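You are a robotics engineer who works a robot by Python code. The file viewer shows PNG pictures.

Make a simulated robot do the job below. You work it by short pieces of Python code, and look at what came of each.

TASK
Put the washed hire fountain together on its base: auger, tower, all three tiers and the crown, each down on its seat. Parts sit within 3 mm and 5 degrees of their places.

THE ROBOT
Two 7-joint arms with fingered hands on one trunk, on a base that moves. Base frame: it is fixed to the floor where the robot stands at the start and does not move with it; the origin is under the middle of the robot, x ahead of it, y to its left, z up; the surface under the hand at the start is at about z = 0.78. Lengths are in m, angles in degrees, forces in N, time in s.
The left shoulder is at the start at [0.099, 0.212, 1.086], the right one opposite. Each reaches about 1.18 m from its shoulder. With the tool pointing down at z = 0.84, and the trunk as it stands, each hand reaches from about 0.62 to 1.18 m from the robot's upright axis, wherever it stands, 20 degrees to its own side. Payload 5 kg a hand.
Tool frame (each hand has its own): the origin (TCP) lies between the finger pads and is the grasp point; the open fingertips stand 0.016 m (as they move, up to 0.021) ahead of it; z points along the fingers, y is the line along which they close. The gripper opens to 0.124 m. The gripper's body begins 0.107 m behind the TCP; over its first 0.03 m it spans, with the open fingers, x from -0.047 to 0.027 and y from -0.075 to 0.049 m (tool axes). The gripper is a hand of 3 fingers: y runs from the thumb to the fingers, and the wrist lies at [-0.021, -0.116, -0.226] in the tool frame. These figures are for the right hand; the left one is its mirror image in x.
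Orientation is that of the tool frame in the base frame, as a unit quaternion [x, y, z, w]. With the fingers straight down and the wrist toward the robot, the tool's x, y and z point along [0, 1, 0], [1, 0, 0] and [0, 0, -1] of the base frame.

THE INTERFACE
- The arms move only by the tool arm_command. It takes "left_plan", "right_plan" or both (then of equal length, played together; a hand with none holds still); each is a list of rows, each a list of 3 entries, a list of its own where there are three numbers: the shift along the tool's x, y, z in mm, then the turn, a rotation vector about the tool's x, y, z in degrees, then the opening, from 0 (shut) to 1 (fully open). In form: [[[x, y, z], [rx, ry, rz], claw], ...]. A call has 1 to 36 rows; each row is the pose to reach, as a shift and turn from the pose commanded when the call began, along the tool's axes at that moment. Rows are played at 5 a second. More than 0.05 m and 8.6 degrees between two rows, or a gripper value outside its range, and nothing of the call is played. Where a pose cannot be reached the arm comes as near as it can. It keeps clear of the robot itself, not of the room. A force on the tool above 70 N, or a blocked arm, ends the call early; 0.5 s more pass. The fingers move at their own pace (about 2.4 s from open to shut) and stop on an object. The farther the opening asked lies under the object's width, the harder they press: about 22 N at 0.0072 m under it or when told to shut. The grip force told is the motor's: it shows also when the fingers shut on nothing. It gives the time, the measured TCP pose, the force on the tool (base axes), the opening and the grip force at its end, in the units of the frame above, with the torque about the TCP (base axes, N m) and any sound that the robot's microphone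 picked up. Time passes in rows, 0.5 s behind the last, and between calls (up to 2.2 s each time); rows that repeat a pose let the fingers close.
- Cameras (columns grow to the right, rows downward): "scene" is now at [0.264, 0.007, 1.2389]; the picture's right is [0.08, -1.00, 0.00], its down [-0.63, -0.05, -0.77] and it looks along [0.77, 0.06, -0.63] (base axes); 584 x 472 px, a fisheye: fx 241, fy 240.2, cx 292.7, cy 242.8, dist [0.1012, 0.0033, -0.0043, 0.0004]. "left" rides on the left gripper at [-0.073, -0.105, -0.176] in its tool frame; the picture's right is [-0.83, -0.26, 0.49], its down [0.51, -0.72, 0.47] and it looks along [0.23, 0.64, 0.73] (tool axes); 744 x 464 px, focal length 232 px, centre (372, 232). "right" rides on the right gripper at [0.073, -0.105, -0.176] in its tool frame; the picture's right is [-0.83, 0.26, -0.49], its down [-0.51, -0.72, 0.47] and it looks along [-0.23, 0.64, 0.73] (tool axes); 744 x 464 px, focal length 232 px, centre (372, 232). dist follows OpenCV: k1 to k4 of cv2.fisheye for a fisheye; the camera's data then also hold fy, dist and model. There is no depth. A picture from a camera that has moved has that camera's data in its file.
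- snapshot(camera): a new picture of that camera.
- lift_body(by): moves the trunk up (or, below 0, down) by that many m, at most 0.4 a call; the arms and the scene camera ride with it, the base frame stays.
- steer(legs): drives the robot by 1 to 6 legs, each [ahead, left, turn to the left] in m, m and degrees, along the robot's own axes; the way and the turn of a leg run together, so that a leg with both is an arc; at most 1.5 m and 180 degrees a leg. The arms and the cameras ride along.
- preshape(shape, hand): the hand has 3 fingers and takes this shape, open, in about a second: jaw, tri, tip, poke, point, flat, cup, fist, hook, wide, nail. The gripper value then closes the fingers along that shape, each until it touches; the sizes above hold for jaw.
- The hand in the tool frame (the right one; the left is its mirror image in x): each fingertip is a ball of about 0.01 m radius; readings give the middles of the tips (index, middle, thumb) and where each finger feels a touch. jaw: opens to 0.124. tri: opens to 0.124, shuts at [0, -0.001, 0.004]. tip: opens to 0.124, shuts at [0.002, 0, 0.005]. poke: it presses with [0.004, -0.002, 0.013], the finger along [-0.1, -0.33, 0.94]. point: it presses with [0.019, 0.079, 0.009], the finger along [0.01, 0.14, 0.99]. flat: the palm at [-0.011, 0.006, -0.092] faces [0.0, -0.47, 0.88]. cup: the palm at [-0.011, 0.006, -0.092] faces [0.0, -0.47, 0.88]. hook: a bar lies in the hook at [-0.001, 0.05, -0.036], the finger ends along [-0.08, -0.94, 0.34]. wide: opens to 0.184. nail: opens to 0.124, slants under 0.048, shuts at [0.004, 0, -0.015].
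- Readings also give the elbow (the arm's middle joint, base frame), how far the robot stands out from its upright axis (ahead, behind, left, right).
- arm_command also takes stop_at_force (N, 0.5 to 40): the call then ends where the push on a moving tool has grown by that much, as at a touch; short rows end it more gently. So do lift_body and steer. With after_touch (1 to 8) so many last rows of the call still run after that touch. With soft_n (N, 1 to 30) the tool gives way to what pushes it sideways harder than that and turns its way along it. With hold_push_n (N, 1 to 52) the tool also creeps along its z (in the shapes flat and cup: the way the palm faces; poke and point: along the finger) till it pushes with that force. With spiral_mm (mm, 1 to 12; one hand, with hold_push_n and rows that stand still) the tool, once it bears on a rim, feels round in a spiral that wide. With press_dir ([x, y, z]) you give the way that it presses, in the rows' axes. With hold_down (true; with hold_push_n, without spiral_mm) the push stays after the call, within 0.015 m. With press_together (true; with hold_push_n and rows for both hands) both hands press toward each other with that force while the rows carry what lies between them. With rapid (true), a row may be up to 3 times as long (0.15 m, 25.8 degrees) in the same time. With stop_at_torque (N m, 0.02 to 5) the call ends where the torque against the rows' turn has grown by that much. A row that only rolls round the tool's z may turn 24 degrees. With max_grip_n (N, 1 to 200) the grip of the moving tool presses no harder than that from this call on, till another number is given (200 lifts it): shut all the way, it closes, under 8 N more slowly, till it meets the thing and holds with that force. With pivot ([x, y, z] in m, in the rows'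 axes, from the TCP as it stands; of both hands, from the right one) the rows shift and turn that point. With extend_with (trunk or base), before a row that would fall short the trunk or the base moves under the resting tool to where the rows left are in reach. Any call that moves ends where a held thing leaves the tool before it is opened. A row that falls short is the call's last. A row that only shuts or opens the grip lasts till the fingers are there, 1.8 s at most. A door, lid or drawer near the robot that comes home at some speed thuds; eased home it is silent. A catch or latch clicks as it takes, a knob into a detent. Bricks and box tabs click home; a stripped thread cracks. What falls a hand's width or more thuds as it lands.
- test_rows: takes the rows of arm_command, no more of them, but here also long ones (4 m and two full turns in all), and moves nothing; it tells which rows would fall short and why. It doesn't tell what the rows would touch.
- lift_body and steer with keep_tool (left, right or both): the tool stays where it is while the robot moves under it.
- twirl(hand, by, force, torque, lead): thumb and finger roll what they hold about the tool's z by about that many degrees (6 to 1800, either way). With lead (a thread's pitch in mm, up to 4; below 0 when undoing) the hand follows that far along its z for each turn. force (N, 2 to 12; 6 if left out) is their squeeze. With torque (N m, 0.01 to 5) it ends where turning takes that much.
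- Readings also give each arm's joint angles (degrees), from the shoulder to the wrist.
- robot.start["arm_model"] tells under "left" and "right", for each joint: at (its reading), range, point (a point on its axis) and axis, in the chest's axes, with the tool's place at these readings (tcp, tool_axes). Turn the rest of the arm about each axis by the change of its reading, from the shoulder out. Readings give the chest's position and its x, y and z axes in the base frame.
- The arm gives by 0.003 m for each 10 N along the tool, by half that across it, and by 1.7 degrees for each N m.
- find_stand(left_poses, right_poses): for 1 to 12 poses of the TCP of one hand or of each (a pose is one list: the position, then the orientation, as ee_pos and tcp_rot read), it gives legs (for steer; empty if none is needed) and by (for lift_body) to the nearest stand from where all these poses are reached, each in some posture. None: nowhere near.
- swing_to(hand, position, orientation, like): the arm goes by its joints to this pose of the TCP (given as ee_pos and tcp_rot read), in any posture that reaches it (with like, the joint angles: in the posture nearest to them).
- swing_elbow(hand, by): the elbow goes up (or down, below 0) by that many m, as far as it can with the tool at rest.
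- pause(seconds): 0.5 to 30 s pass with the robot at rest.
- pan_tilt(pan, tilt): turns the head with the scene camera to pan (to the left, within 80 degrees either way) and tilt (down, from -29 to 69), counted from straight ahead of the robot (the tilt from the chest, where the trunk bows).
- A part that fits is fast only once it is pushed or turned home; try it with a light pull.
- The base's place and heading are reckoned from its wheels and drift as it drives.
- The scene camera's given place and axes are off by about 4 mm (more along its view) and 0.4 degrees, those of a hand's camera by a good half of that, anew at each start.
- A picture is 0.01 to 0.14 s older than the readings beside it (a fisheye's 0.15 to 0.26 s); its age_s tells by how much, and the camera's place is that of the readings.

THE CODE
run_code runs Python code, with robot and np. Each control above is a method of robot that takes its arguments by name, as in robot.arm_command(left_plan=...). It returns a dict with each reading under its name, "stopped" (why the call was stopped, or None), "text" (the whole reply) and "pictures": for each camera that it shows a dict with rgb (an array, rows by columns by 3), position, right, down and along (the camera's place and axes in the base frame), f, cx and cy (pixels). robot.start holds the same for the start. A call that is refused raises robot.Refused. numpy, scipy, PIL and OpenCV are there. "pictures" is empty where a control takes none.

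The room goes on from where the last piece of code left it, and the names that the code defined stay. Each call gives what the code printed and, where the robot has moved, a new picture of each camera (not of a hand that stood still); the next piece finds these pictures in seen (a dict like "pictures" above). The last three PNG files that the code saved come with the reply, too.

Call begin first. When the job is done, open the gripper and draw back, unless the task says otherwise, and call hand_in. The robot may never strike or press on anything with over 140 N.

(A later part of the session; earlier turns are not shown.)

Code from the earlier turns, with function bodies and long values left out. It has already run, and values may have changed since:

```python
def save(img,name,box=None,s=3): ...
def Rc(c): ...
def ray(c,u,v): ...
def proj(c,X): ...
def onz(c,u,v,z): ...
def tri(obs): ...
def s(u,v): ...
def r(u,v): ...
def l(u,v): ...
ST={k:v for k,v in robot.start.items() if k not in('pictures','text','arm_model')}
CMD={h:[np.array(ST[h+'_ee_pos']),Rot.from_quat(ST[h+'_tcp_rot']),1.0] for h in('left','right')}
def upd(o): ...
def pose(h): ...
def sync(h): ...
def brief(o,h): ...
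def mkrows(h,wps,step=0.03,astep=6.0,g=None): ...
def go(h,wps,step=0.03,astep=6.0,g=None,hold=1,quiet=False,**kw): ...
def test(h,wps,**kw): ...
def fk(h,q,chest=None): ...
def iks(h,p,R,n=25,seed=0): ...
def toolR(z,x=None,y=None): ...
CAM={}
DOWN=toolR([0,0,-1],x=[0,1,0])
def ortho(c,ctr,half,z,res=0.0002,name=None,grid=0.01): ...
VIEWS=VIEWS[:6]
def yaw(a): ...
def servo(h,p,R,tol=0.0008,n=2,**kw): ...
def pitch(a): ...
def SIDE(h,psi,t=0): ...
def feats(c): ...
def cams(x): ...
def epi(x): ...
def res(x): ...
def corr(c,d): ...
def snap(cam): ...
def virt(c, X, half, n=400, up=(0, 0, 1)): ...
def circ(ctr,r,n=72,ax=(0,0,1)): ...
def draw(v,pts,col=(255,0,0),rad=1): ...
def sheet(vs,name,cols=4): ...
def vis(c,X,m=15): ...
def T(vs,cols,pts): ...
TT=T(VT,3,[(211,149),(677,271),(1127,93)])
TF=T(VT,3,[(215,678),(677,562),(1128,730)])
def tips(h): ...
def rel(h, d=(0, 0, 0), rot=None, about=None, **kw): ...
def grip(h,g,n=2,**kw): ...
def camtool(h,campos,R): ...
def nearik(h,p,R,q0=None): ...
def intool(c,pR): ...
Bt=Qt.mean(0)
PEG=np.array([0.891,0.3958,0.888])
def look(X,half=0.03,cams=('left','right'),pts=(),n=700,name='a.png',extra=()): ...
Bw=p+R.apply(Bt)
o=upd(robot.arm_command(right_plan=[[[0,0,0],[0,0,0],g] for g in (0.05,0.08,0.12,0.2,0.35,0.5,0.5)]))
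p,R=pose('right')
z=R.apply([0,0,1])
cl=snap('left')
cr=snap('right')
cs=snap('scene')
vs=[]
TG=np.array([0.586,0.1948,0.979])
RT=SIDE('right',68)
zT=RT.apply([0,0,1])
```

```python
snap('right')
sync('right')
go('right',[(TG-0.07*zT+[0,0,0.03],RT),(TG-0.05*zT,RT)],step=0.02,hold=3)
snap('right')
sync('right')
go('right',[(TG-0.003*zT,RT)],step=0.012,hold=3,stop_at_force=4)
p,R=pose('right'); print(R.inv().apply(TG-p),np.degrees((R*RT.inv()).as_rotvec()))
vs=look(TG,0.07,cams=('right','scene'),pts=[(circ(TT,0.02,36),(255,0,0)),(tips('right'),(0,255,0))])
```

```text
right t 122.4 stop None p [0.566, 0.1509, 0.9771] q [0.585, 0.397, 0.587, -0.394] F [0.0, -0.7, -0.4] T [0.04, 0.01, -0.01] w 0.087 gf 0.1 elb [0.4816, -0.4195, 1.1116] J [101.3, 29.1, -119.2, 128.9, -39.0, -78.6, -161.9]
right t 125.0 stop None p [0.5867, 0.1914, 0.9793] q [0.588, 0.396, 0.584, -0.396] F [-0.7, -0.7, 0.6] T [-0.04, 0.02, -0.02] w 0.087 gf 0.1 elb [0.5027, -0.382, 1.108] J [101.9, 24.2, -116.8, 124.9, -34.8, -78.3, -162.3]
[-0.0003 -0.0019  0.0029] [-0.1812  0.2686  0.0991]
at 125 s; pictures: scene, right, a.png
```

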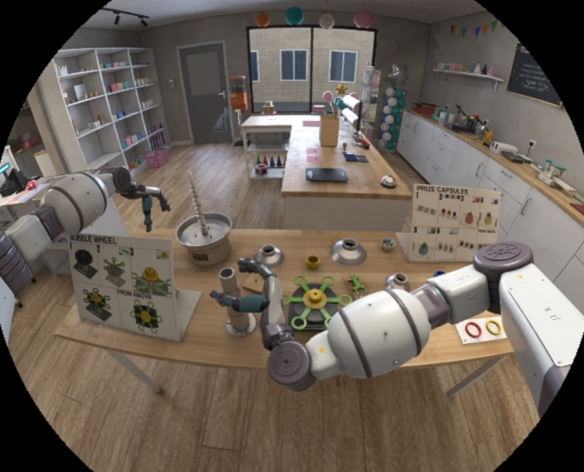

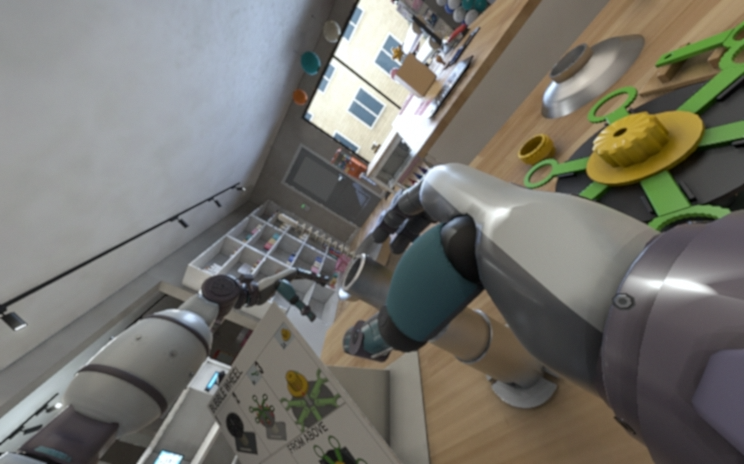

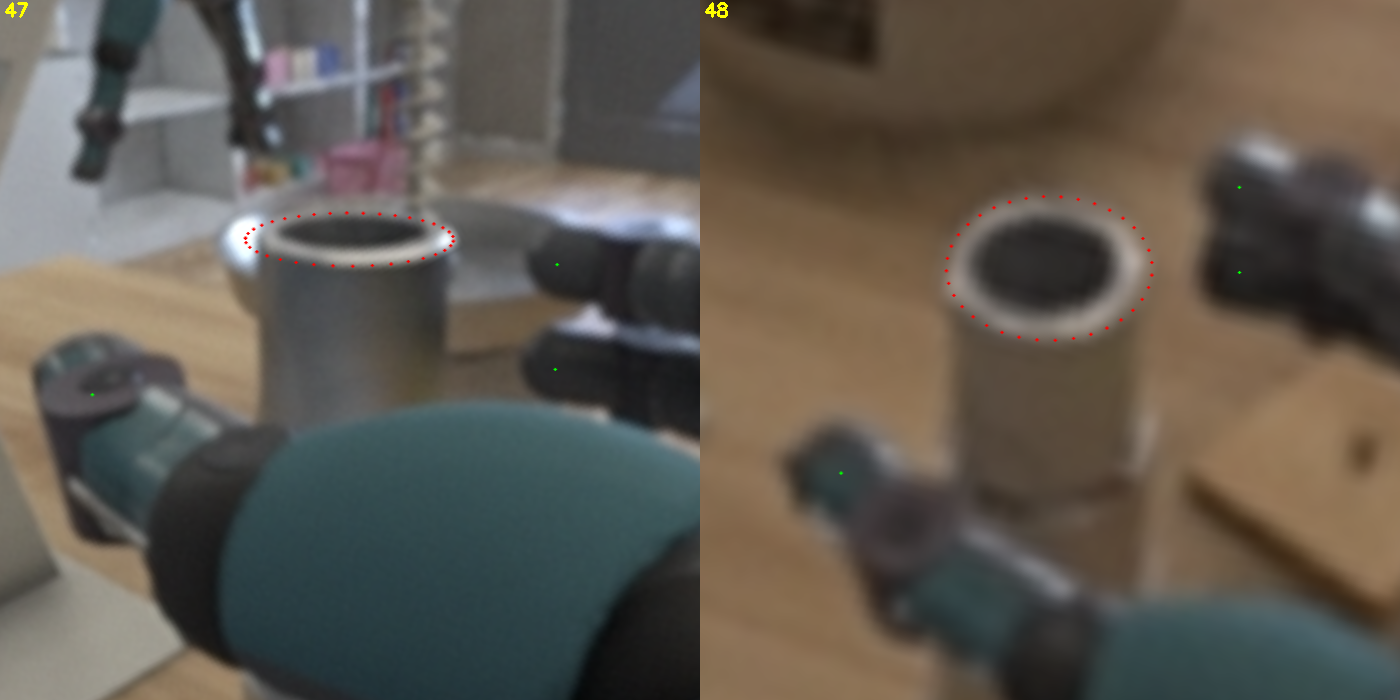

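```python
o=grip('right',0.36,2)
o=grip('right',0.0,5,max_grip_n=6); print(ST.get('right_touch'),ST['right_mean force'])
o=grip('right',0.0,4,max_grip_n=22); print(ST.get('right_touch'),ST['right_mean force'])
ca=snap('right')
o=rel('right',[0,0,0.03],step=0.006,hold=4); print(ST.get('right_touch'),ST['right_mean force'])
cb=snap('right'); cs=snap('scene')
vs=[virt(intool(c,c['R']),[-0.1,0,0],(0.07,0.14),900,up=(1,0,0)) for c in (ca,cb,cs)]
for v in vs: draw(v,circ([-0.196,-0.001,0.003],0.0445,48,ax=(1,1e-6,0)),rad=1)
sheet(vs,'a.png',3)
```

```text
right t 126.6 stop None p [0.5867, 0.1914, 0.9794] q [0.588, 0.396, 0.584, -0.396] F [-0.6, -0.4, 0.0] T [0.02, -0.01, 0.0] w 0.0441 gf 0.0 elb [0.5027, -0.382, 1.108] J [102.0, 24.2, -116.8, 124.9, -34.8, -78.3, -162.3]
[[0.0085, 0.0317, 0.0051], [-0.016, 0.0311, 0.0053], [0.0003, -0.0342, 0.004]]
right t 128.2 stop None p [0.5864, 0.1912, 0.9795] q [0.588, 0.396, 0.584, -0.396] F [-0.9, -0.1, -0.1] T [-0.06, -0.03, -0.03] w 0.0338 gf 5.8 elb [0.5027, -0.382, 1.108] J [102.0, 24.2, -116.8, 125.0, -34.8, -78.3, -162.3]
[[0.0076, 0.0246, 0.0045], [-0.0164, 0.0253, 0.0057], [-0.0003, -0.0289, 0.0042]]
[[0.0079, 0.0171, 0.0053], [-0.0159, 0.0167, 0.0041], [0.0003, -0.0206, 0.0036]] [-0.42, -0.11, 0.0]
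right t 129.1 stop None p [0.5866, 0.1913, 0.9794] q [0.588, 0.395, 0.584, -0.396] F [0.5, -0.4, 0.6] T [0.04, 0.01, -0.01] w 0.0326 gf 22.4 elb [0.5027, -0.382, 1.108] J [101.9, 24.2, -116.8, 124.9, -34.8, -78.3, -162.3]
[[0.0083, 0.0247, 0.0048], [-0.0155, 0.0249, 0.0033], [-0.0002, -0.028, 0.0031]]
[[0.0095, 0.0169, 0.0045], [-0.0168, 0.0163, 0.0037], [0.0003, -0.0194, 0.001]] [-0.48, 0.06, 0.5]
right t 131.0 stop None p [0.587, 0.1907, 1.0095] q [0.588, 0.396, 0.584, -0.396] F [-0.6, -0.6, -3.4] T [0.0, -0.01, 0.0] w 0.0325 gf 21.6 elb [0.5046, -0.3829, 1.1253] J [103.9, 24.7, -114.9, 127.3, -31.8, -78.5, -164.0]
[[0.0084, 0.0168, 0.0054], [-0.0159, 0.017, 0.0039], [0.0, -0.0202, 0.002]] [-0.13, -0.21, -3.25]
at 131 s; pictures: scene, right, a.png
```

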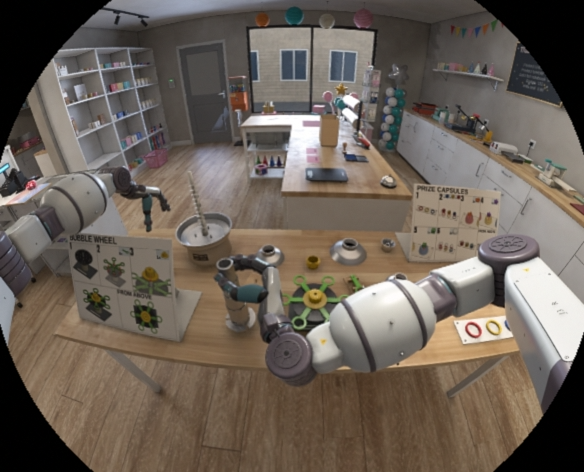

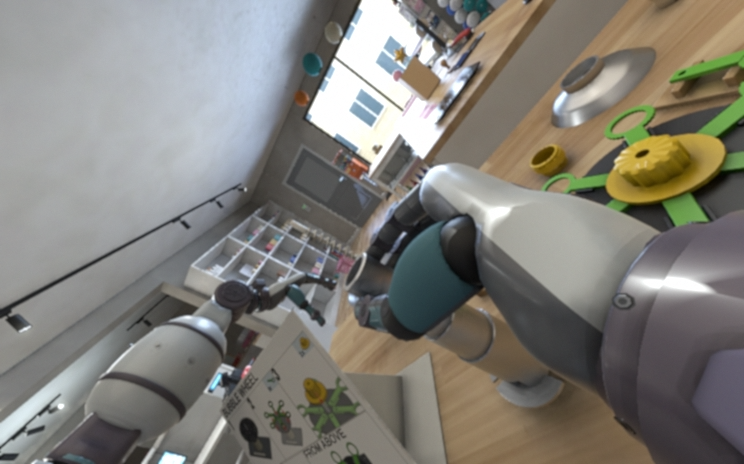

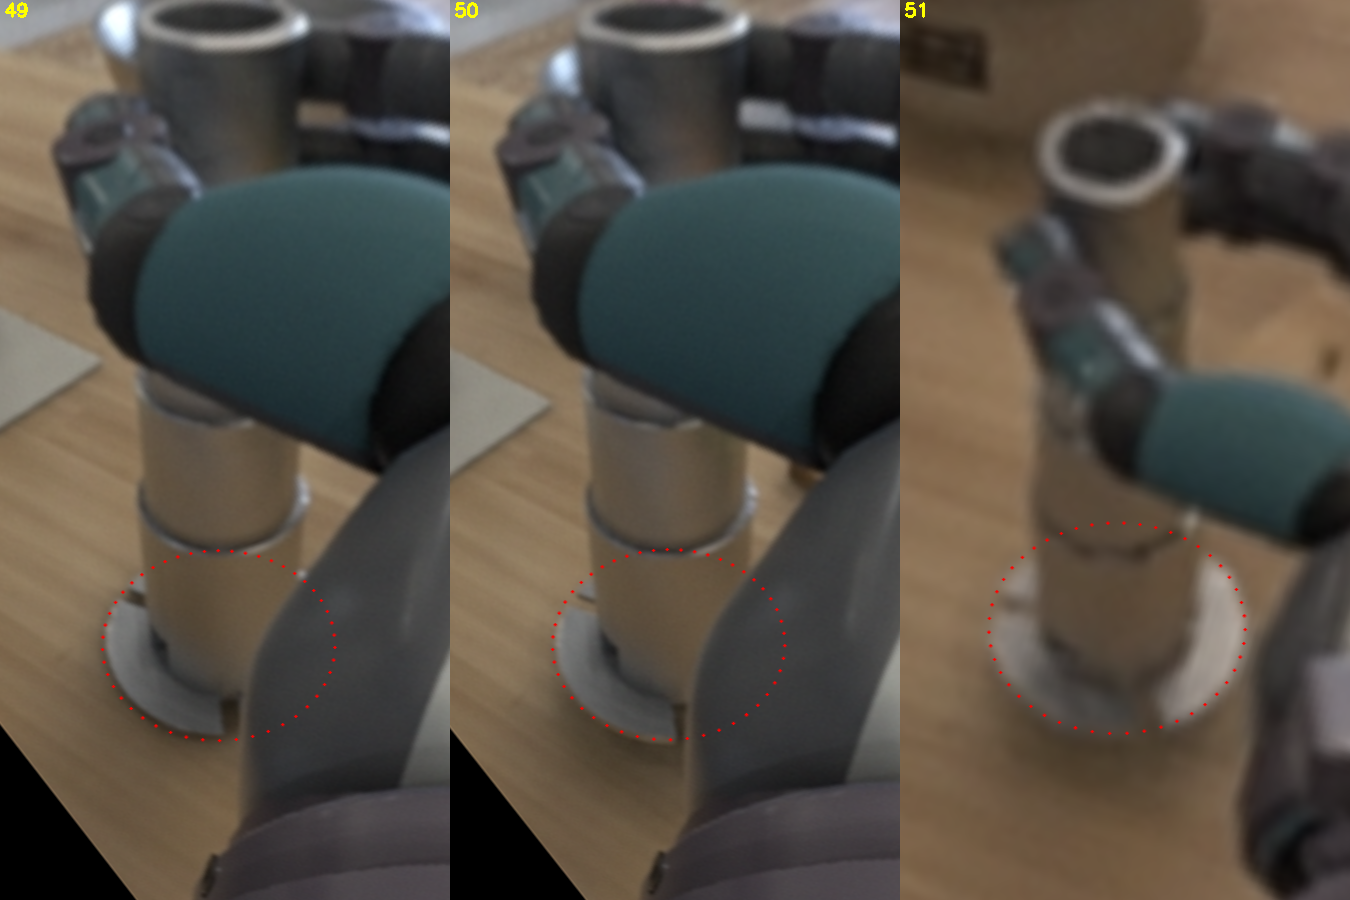

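```python
def camat(h,p,R):
    M=(R*CAM[h][1]).as_matrix().T
    return dict(position=p+R.apply(CAM[h][0]),right=M[0],down=M[1],along=M[2],f=231.7,cx=372,cy=232,cam=h)
for ya,pi_,cp in[(-35,35,[0.76,0.60,1.22]),(-35,50,[0.76,0.60,1.22]),(-45,45,[0.76,0.62,1.22]),(-45,30,[0.76,0.62,1.25])]:
    Rl=yaw(ya)*pitch(pi_)*DOWN; p=camtool('left',cp,Rl); c=camat('left',p,Rl); q,e=nearik('left',p,Rl)
    print(ya,pi_,p,proj(c,[[0.891,0.396,z] for z in(0.87,1.0,1.13,1.25,1.37)]).round().tolist(),q.round(),round(e,4),fk('left',q)[2][[3,5]].round(2).tolist())
sync('right')
RP=SIDE('right',87.5)
go('right',[([0.60,0.19,1.15],RT),([0.78,0.22,1.36],RP)],step=0.02,hold=2); print(ST.get('right_touch'))
```

```text
-35 35 [0.9541 0.5525 1.1363] [[614.0, 369.0], [576.0, 287.0], [526.0, 181.0], [466.0, 52.0], [384.0, -124.0]] [ 98.  54. -47.  51. 120. -55. -58.] 0.0001 [[0.36, 0.59, 1.17], [0.78, 0.7, 1.25]]
-35 50 [0.9666 0.5437 1.1874] [[742.0, 511.0], [656.0, 374.0], [573.0, 240.0], [498.0, 120.0], [425.0, 2.0]] [ 92.  52. -32.  52. 125. -52. -65.] 0.0001 [[0.37, 0.58, 1.13], [0.78, 0.7, 1.24]]
-45 45 [0.9512 0.5312 1.1699] [[631.0, 432.0], [575.0, 334.0], [513.0, 230.0], [453.0, 126.0], [388.0, 15.0]] [ 98.  49. -38.  43. 127. -66. -70.] 0.0001 [[0.39, 0.56, 1.16], [0.8, 0.72, 1.25]]
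-45 30 [0.9372 0.5452 1.1504] [[559.0, 343.0], [528.0, 280.0], [487.0, 196.0], [435.0, 91.0], [362.0, -59.0]] [105.  51. -50.  42. 120. -70. -64.] 0.0001 [[0.39, 0.57, 1.2], [0.8, 0.71, 1.29]]
right t 136.1 stop None p [0.7774, 0.2202, 1.3591] q [0.512, 0.488, 0.509, -0.49] F [-0.1, 0.0, -3.5] T [0.0, 0.01, 0.0] w 0.0325 gf 22.5 elb [0.4775, -0.3992, 1.413] J [141.1, 27.2, -108.6, 103.6, -7.9, -23.1, -150.3]
[[0.0093, 0.0168, 0.0056], [-0.0166, 0.0168, 0.005], [-0.0004, -0.0212, 0.0023]]
at 136 s; pictures: scene, right
```

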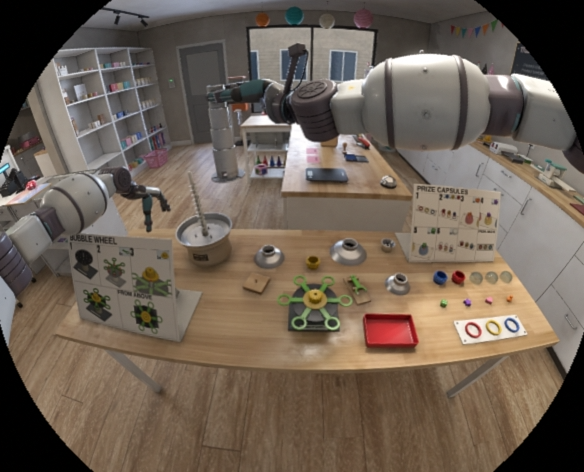

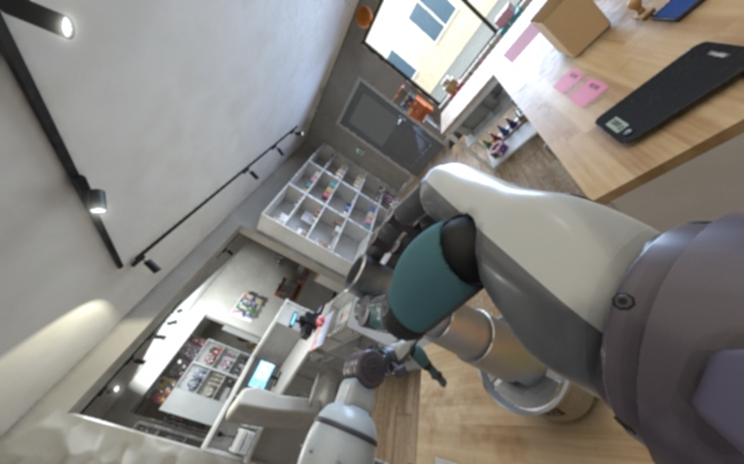

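```python
RO=yaw(-45)*pitch(45)*DOWN; pO=camtool('left',[0.76,0.61,1.24],RO)
sync('left')
go('left',[([0.92,0.60,1.05],DOWN)],hold=0)
go('left',[(pO,RO)],hold=3)
print(fk('left',ST['left_joint angles'])[2][3:6])
cl0=snap('left')
AX=np.array([0.891,0.3958])
pP=np.r_[AX,1.352]-RP.apply([0,-0.0015,0.0035])
sync('right')
go('right',[(pP+[0,0,0.008],RP),(pP,RP)],step=0.015,hold=4)
p,R=pose('right')
pts=[([[*AX,z] for z in np.linspace(1.0,1.38,20)],(0,255,0))]
cl=snap('left');cr=snap('right');cs=snap('scene')
vs=[virt(c,[*AX,1.22],(0.065,0.18),1100) for c in (cl,cr,cs)]
for v in vs: draw(v,pts[0][0],(0,255,0),1)
sheet(vs,'a.png',3)
```

```text
left t 137.5 stop None p [0.92, 0.6003, 1.0484] q [0.709, 0.705, -0.001, -0.001] F [-0.3, -0.5, -0.4] T [0.02, 0.0, 0.01] w 0.1241 gf 0.0 elb [0.3638, 0.5917, 1.2311] J [114.3, 56.5, -79.6, 57.7, 84.1, -59.1, 0.5]
left t 140.4 stop None p [0.9516, 0.522, 1.1891] q [0.855, 0.352, 0.149, 0.352] F [-0.2, -0.1, 0.0] T [-0.01, 0.02, 0.01] w 0.1241 gf 0.1 elb [0.383, 0.5714, 1.1768] J [100.9, 51.6, -45.7, 45.2, 132.8, -62.7, -69.8]
[[0.3833 0.5709 1.1777]
 [0.5128 0.6355 1.1946]
 [0.7952 0.7067 1.2678]]
right t 144.5 stop None p [0.8949, 0.3927, 1.3536] q [0.509, 0.491, 0.512, -0.488] F [0.3, -0.8, -3.0] T [0.03, 0.01, -0.01] w 0.0329 gf 22.5 elb [0.5326, -0.2001, 1.3738] J [134.1, 2.7, -105.9, 68.4, -10.7, -13.4, -147.3]
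at 144 s; pictures: scene, right, left, a.png
```

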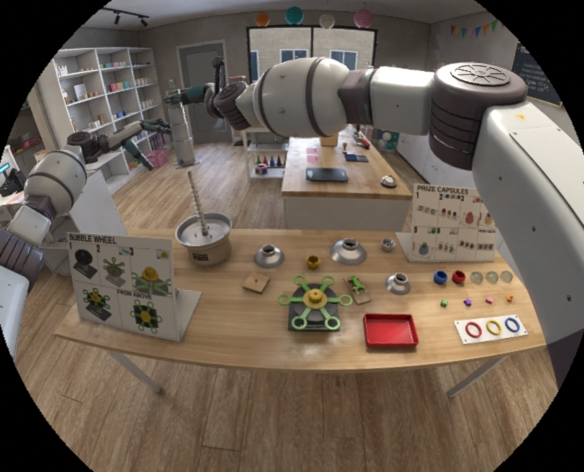

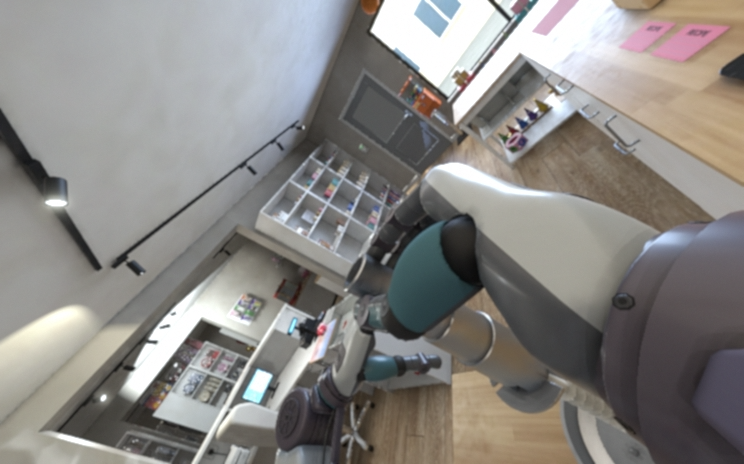

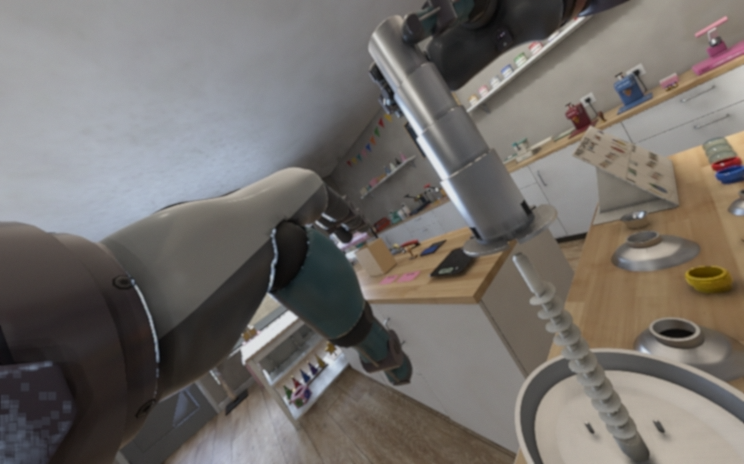

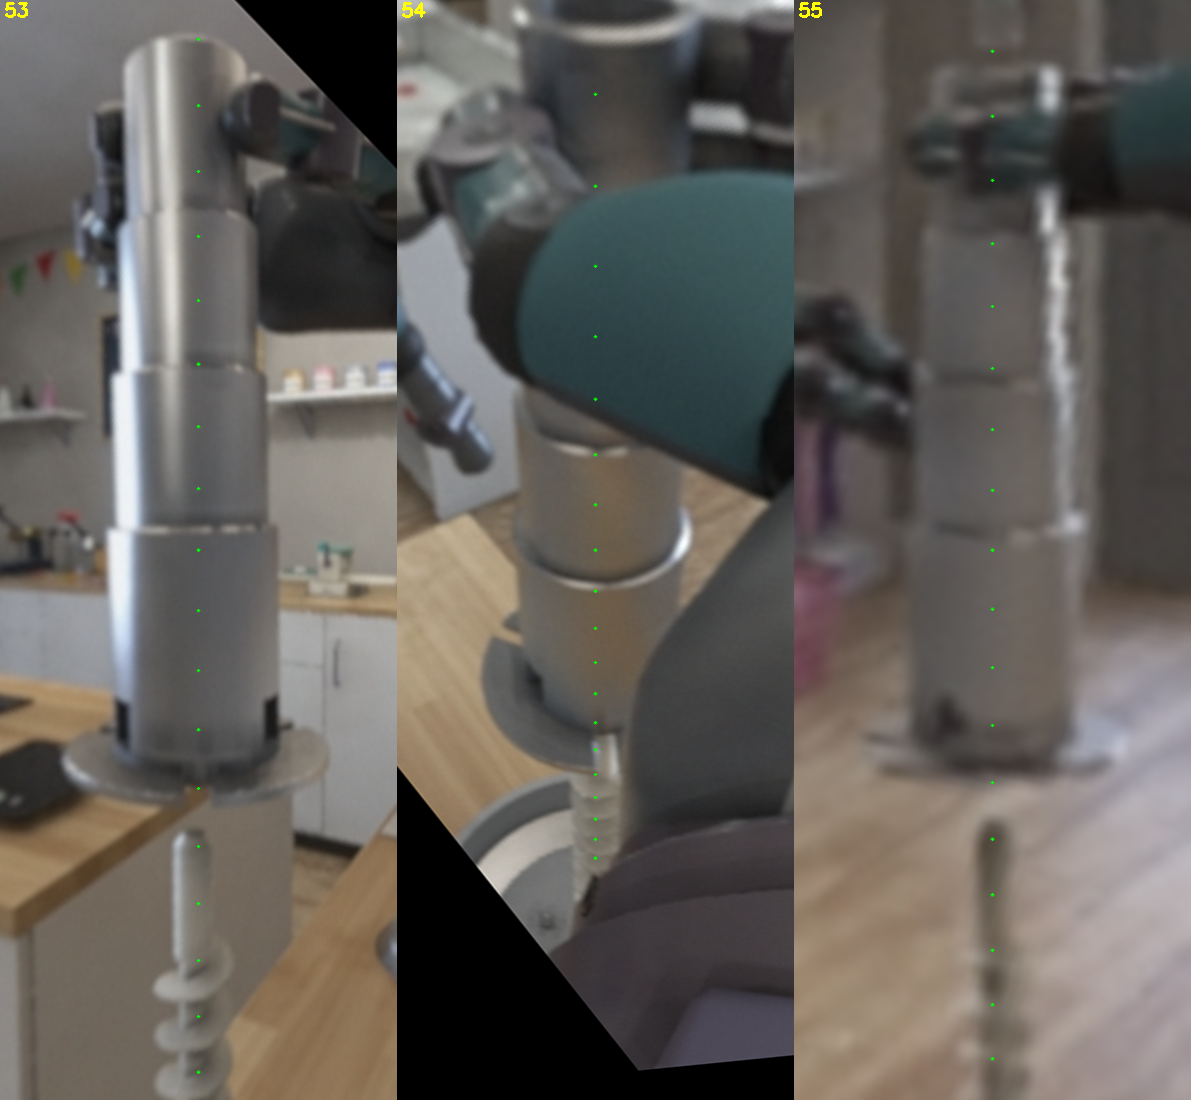

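```python
rel('right',[-0.0026,-0.0002,-0.012],rot=[0.65,-0.65,-2.0],step=0.006,hold=4)
def col3(zc,hh=0.18,cams=('left','right','scene'),n=1100,hw=0.065):
    cs=[snap(k) for k in cams]
    vs=[virt(c,[*AX,zc],(hw,hh),n) for c in cs]
    for v in vs: draw(v,[[*AX,z] for z in np.arange(0.871,1.39,0.02)],(0,255,0),1)
    sheet(vs,'a.png',len(vs)); return vs
vs=col3(1.2,0.19)
```

```text
right t 145.9 stop None p [0.8917, 0.3923, 1.3392] q [0.512, 0.482, 0.524, -0.48] F [-0.2, -0.2, -3.6] T [0.0, 0.02, -0.02] w 0.0329 gf 22.2 elb [0.5343, -0.2011, 1.3697] J [133.7, 2.9, -106.6, 70.5, -10.7, -17.4, -147.4]
at 146 s; pictures: scene, right, a.png
```

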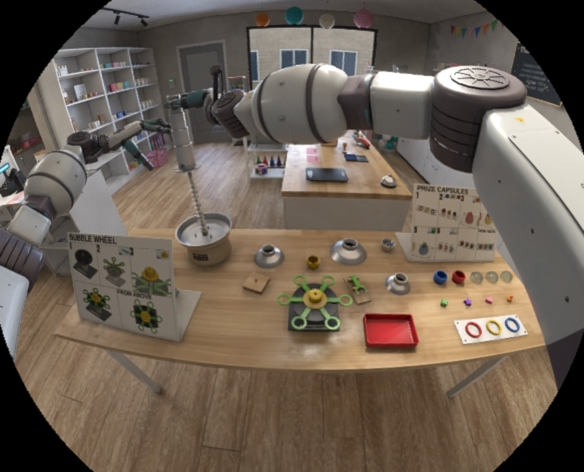

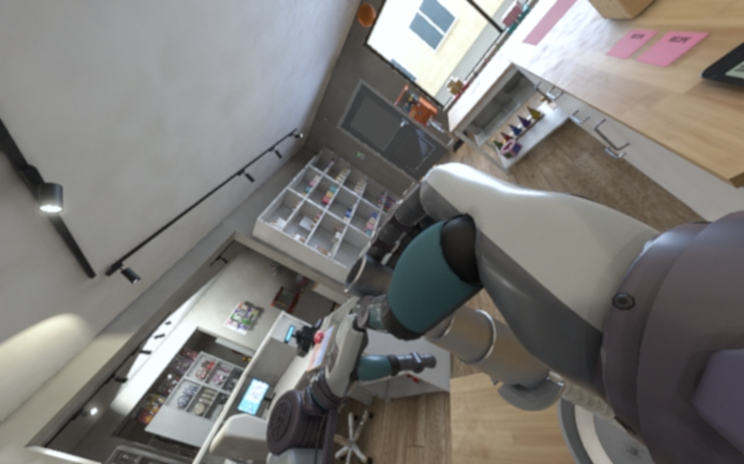

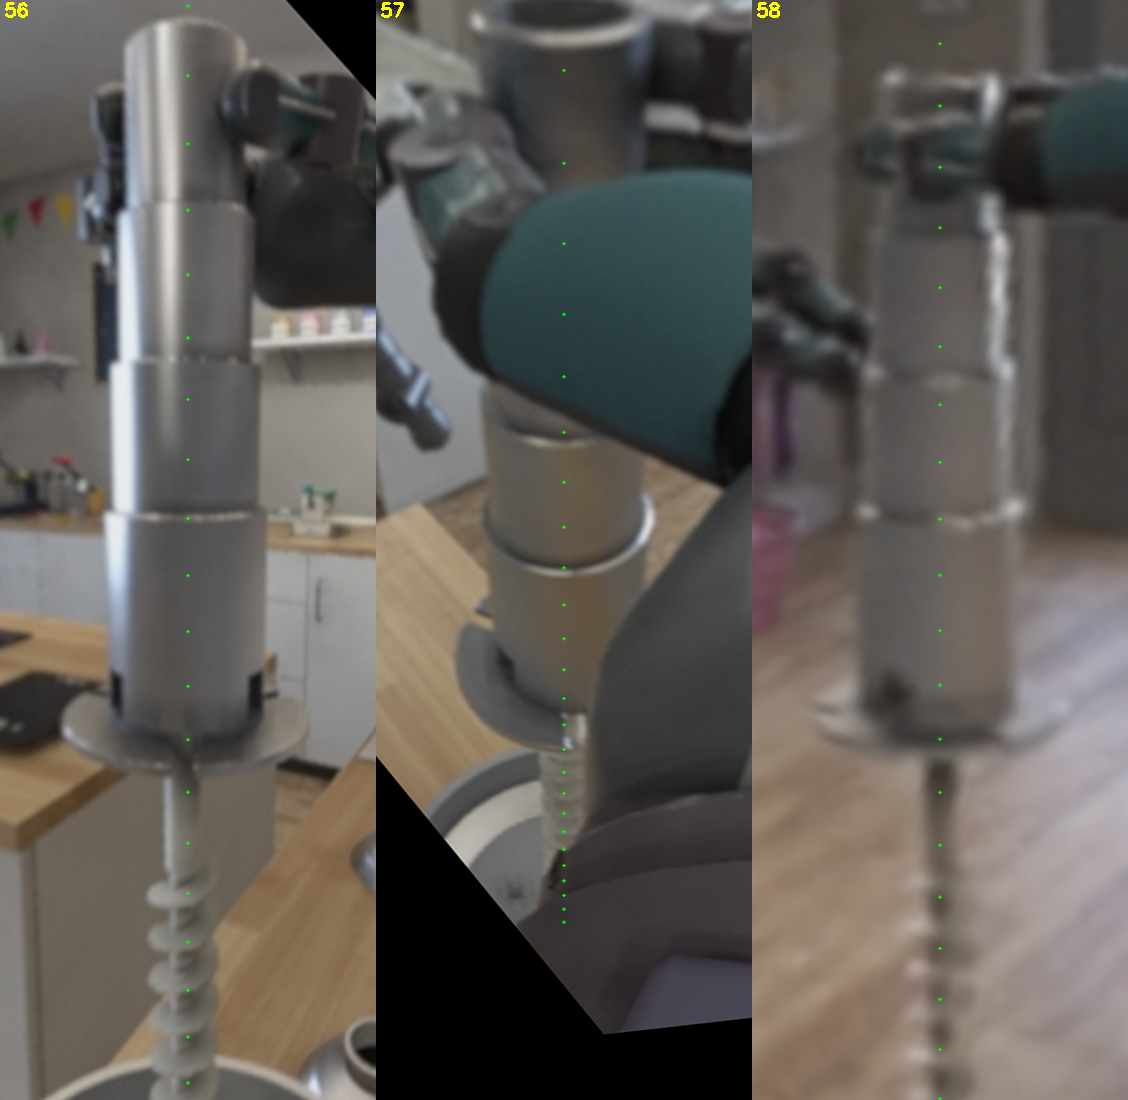

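```python
rel('right',[0.0003,0.001,-0.054],step=0.005,hold=3,stop_at_force=2.5)
vs=col3(1.13,0.21,n=1200)
```

```text
right t 148.9 stop None p [0.8925, 0.3939, 1.2869] q [0.512, 0.482, 0.524, -0.48] F [0.2, 0.0, -3.1] T [0.02, 0.02, 0.03] w 0.0329 gf 22.1 elb [0.5439, -0.2045, 1.3219] J [127.7, 3.3, -104.2, 70.9, -15.6, -19.0, -148.7]
at 149 s; pictures: scene, right, a.png
```

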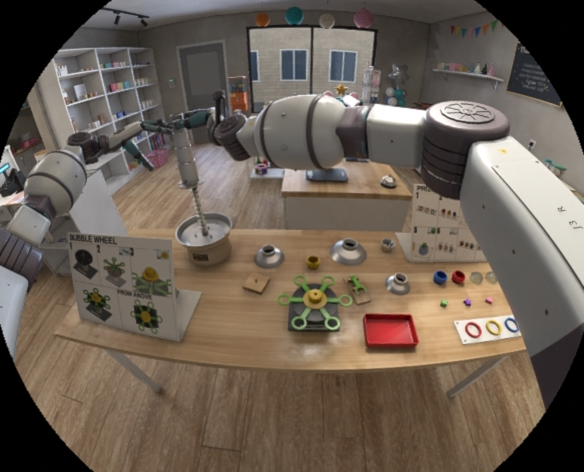

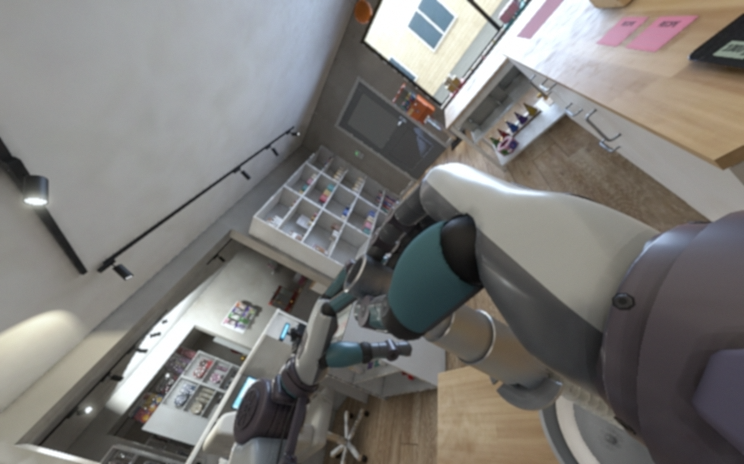

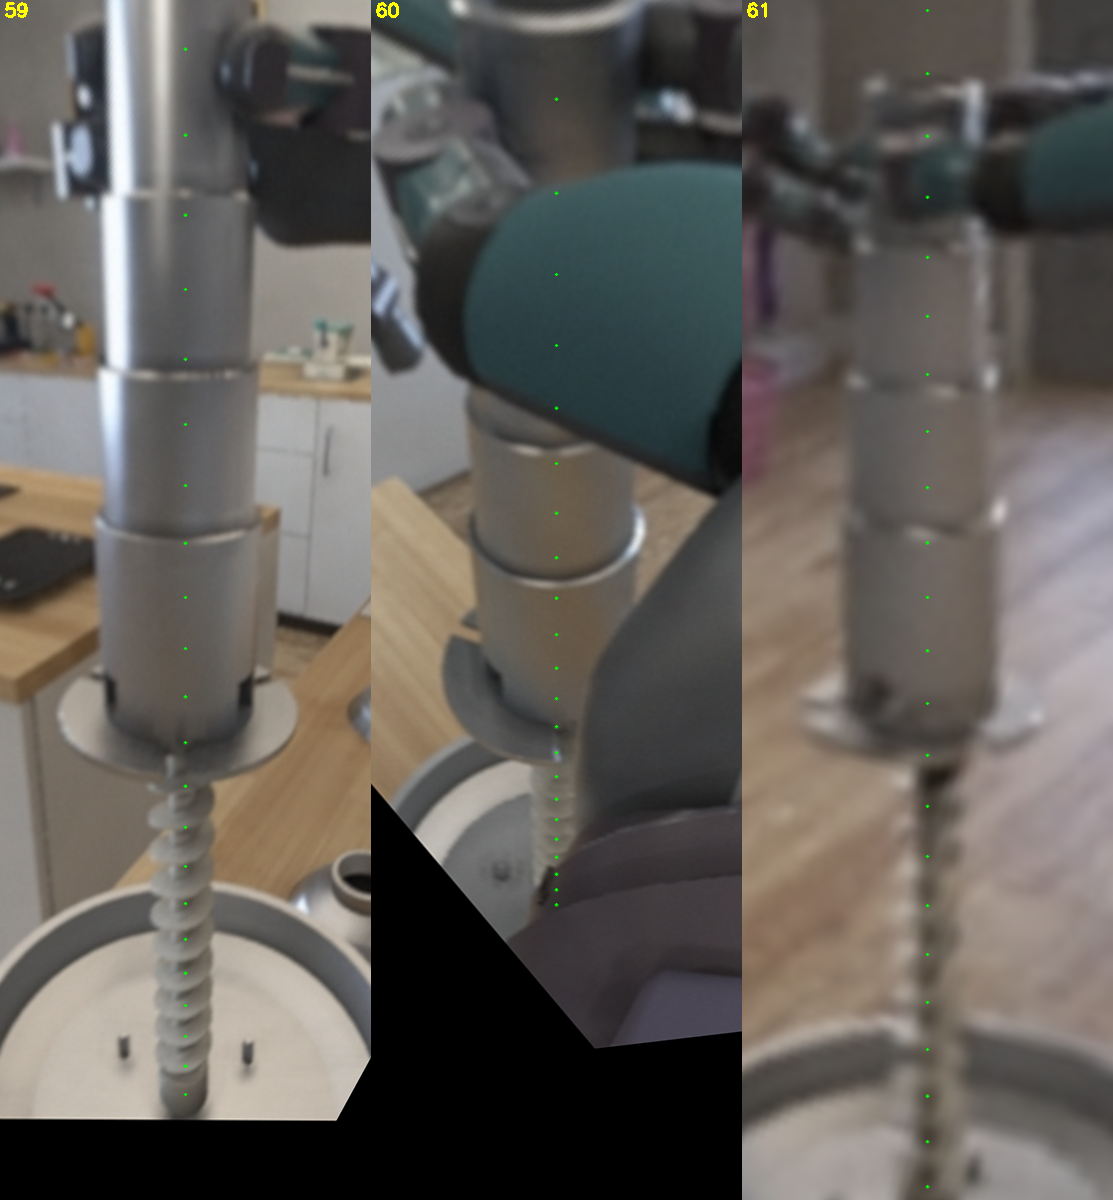

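```python
rel('right',[0,-0.0022,0],step=0.002,hold=3)
vs=col3(1.075,0.07,n=700,hw=0.055)
```

```text
right t 150.0 stop None p [0.8916, 0.3902, 1.2861] q [0.513, 0.483, 0.523, -0.48] F [0.0, -0.5, -3.7] T [-0.01, -0.02, -0.03] w 0.0329 gf 22.3 elb [0.5424, -0.2077, 1.3221] J [127.6, 3.7, -104.1, 71.3, -15.8, -19.0, -148.7]
at 150 s; pictures: scene, right, a.png
```

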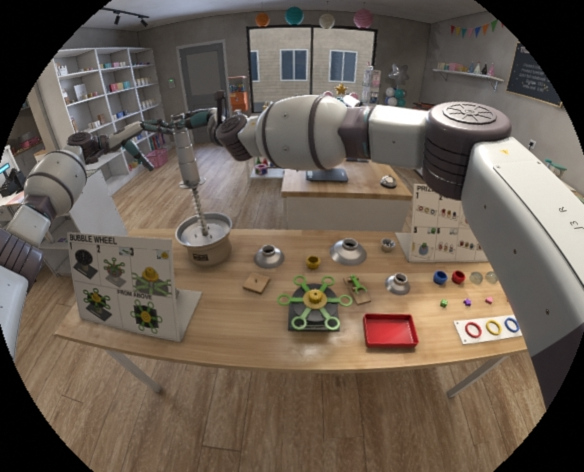

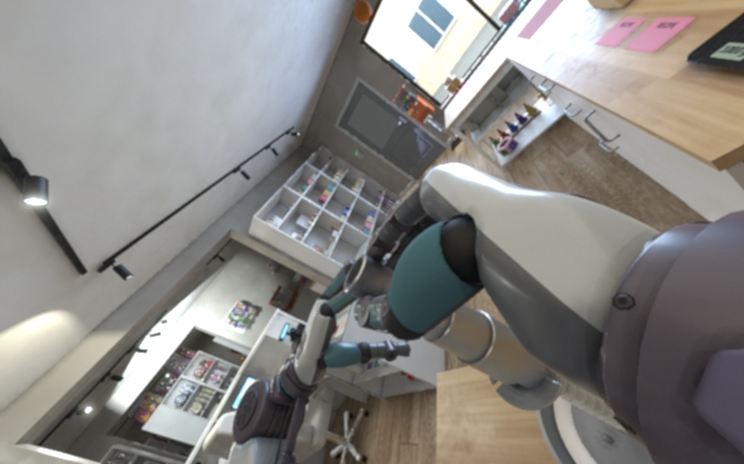

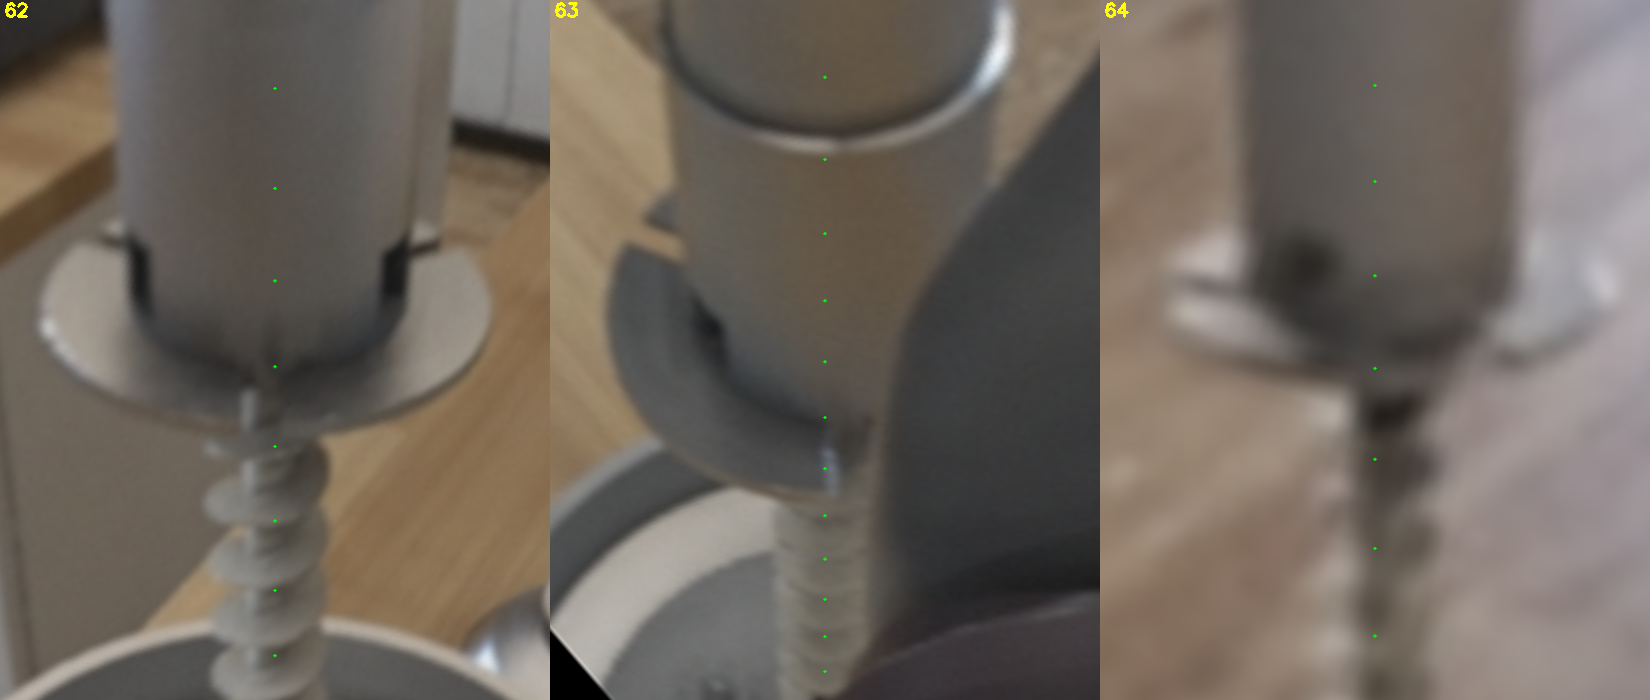

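```python
o=rel('right',[0,0,-0.03],step=0.002,hold=2,stop_at_force=2.5); print(ST.get('right_mean force'))
if not o['stopped']:
    o=rel('right',[0,0,-0.07],step=0.004,hold=3,stop_at_force=2.5); print(ST.get('right_mean force'))
vs=col3(1.03,0.2,n=1100)
```

```text
right t 153.6 stop None p [0.8937, 0.3909, 1.2561] q [0.513, 0.483, 0.523, -0.48] F [-0.3, 0.4, -2.8] T [0.0, 0.02, -0.02] w 0.0327 gf 22.2 elb [0.5478, -0.2067, 1.2945] J [124.5, 3.8, -103.2, 71.1, -19.2, -19.5, -148.4]
[0.07, -0.47, -3.42]
right t 158.0 stop None p [0.8927, 0.3919, 1.1868] q [0.513, 0.483, 0.523, -0.48] F [-0.7, 0.7, -2.7] T [-0.04, -0.01, 0.0] w 0.032 gf 22.1 elb [0.5517, -0.2099, 1.2321] J [116.2, 3.9, -99.7, 70.1, -26.9, -19.9, -149.3]
[0.13, -0.03, -3.58]
at 158 s; pictures: scene, right, a.png
```

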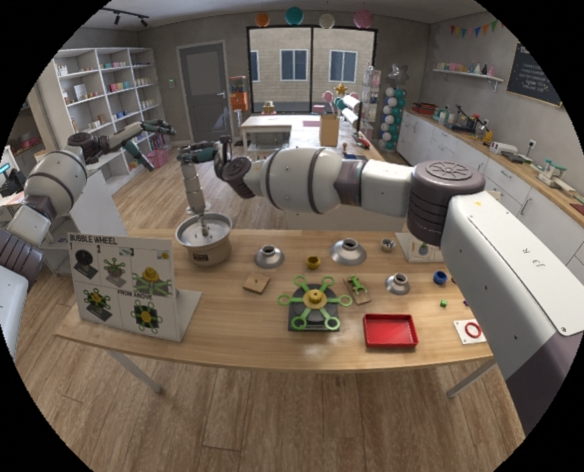

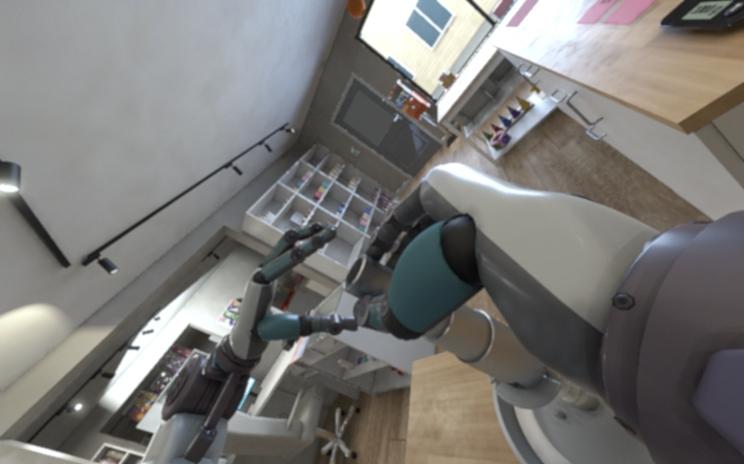

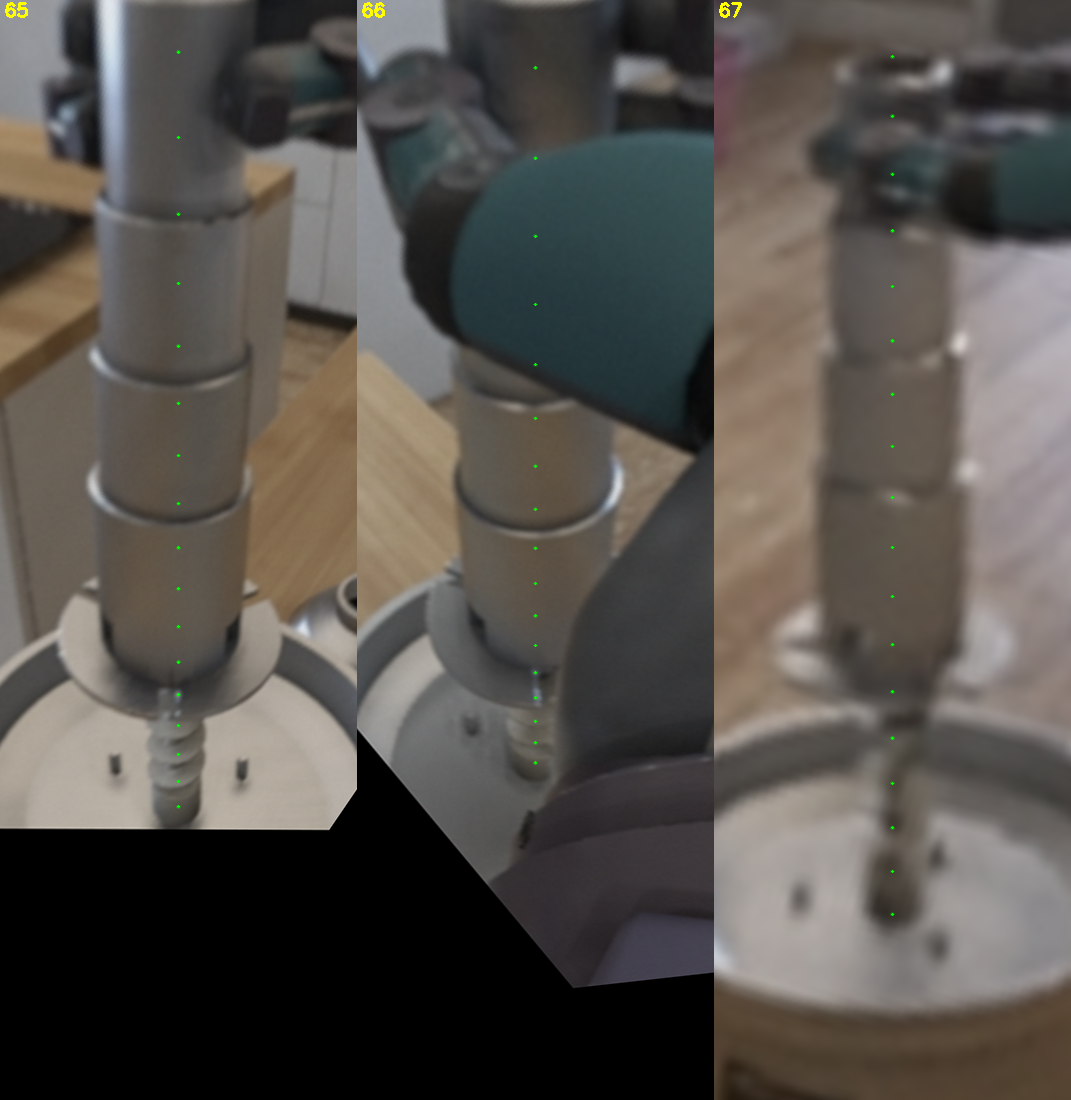

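```python
rel('right',[0,0,0],rot=[0,0.6,0],hold=2)
sync('left')
go('left',[([0.95,0.60,1.16],yaw(-25)*pitch(25)*DOWN),([0.92,0.61,1.08],DOWN)],hold=1)
print(fk('left',ST['left_joint angles'])[2][3:6])
if ST['left_elbow'][2]<1.22: o=upd(robot.swing_elbow(hand='left',by=1.245-ST['left_elbow'][2])); brief(o,'left')
go('left',[([0.92,0.60,0.93],DOWN)],hold=3)
print(fk('left',ST['left_joint angles'])[2][3:6])
o=rel('right',[0,0,-0.08],step=0.004,hold=3,stop_at_force=2.5); print(ST.get('right_mean force'))
vs=col3(0.895,0.06,n=700,hw=0.06,cams=('left','right'))
```

```text
right t 158.7 stop None p [0.8919, 0.3914, 1.1861] q [0.516, 0.481, 0.52, -0.482] F [0.0, -0.2, -3.0] T [0.0, 0.02, 0.0] w 0.032 gf 21.6 elb [0.5481, -0.2096, 1.236] J [116.7, 3.9, -100.2, 70.3, -25.9, -20.0, -149.3]
left t 161.6 stop None p [0.9206, 0.61, 1.0791] q [0.709, 0.706, -0.002, 0.002] F [-0.4, -0.5, 0.2] T [-0.02, -0.01, 0.01] w 0.1241 gf 0.0 elb [0.3689, 0.589, 1.2471] J [116.0, 55.9, -78.6, 55.4, 84.6, -61.5, -1.4]
[[0.3684 0.5878 1.2444]
 [0.5081 0.626  1.261 ]
 [0.8051 0.6313 1.305 ]]
left t 164.0 stop None p [0.9204, 0.5985, 0.9282] q [0.709, 0.705, -0.002, 0.002] F [-0.2, 0.0, 0.6] T [-0.02, -0.03, -0.04] w 0.1241 gf 0.1 elb [0.3675, 0.588, 1.1916] J [105.7, 56.0, -81.1, 56.4, 85.4, -49.1, -0.2]
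[[0.3637 0.5879 1.1892]
 [0.5045 0.6234 1.1764]
 [0.8041 0.623  1.1561]]
right t 168.7 stop None p [0.8927, 0.3915, 1.1063] q [0.516, 0.481, 0.52, -0.481] F [-0.5, -0.3, -2.8] T [-0.02, 0.04, -0.04] w 0.0312 gf 22.0 elb [0.5459, -0.2039, 1.162] J [108.0, 3.3, -96.4, 67.3, -37.0, -19.1, -147.3]
[0.07, -0.14, -3.34]
at 169 s; pictures: scene, right, left, a.png
```

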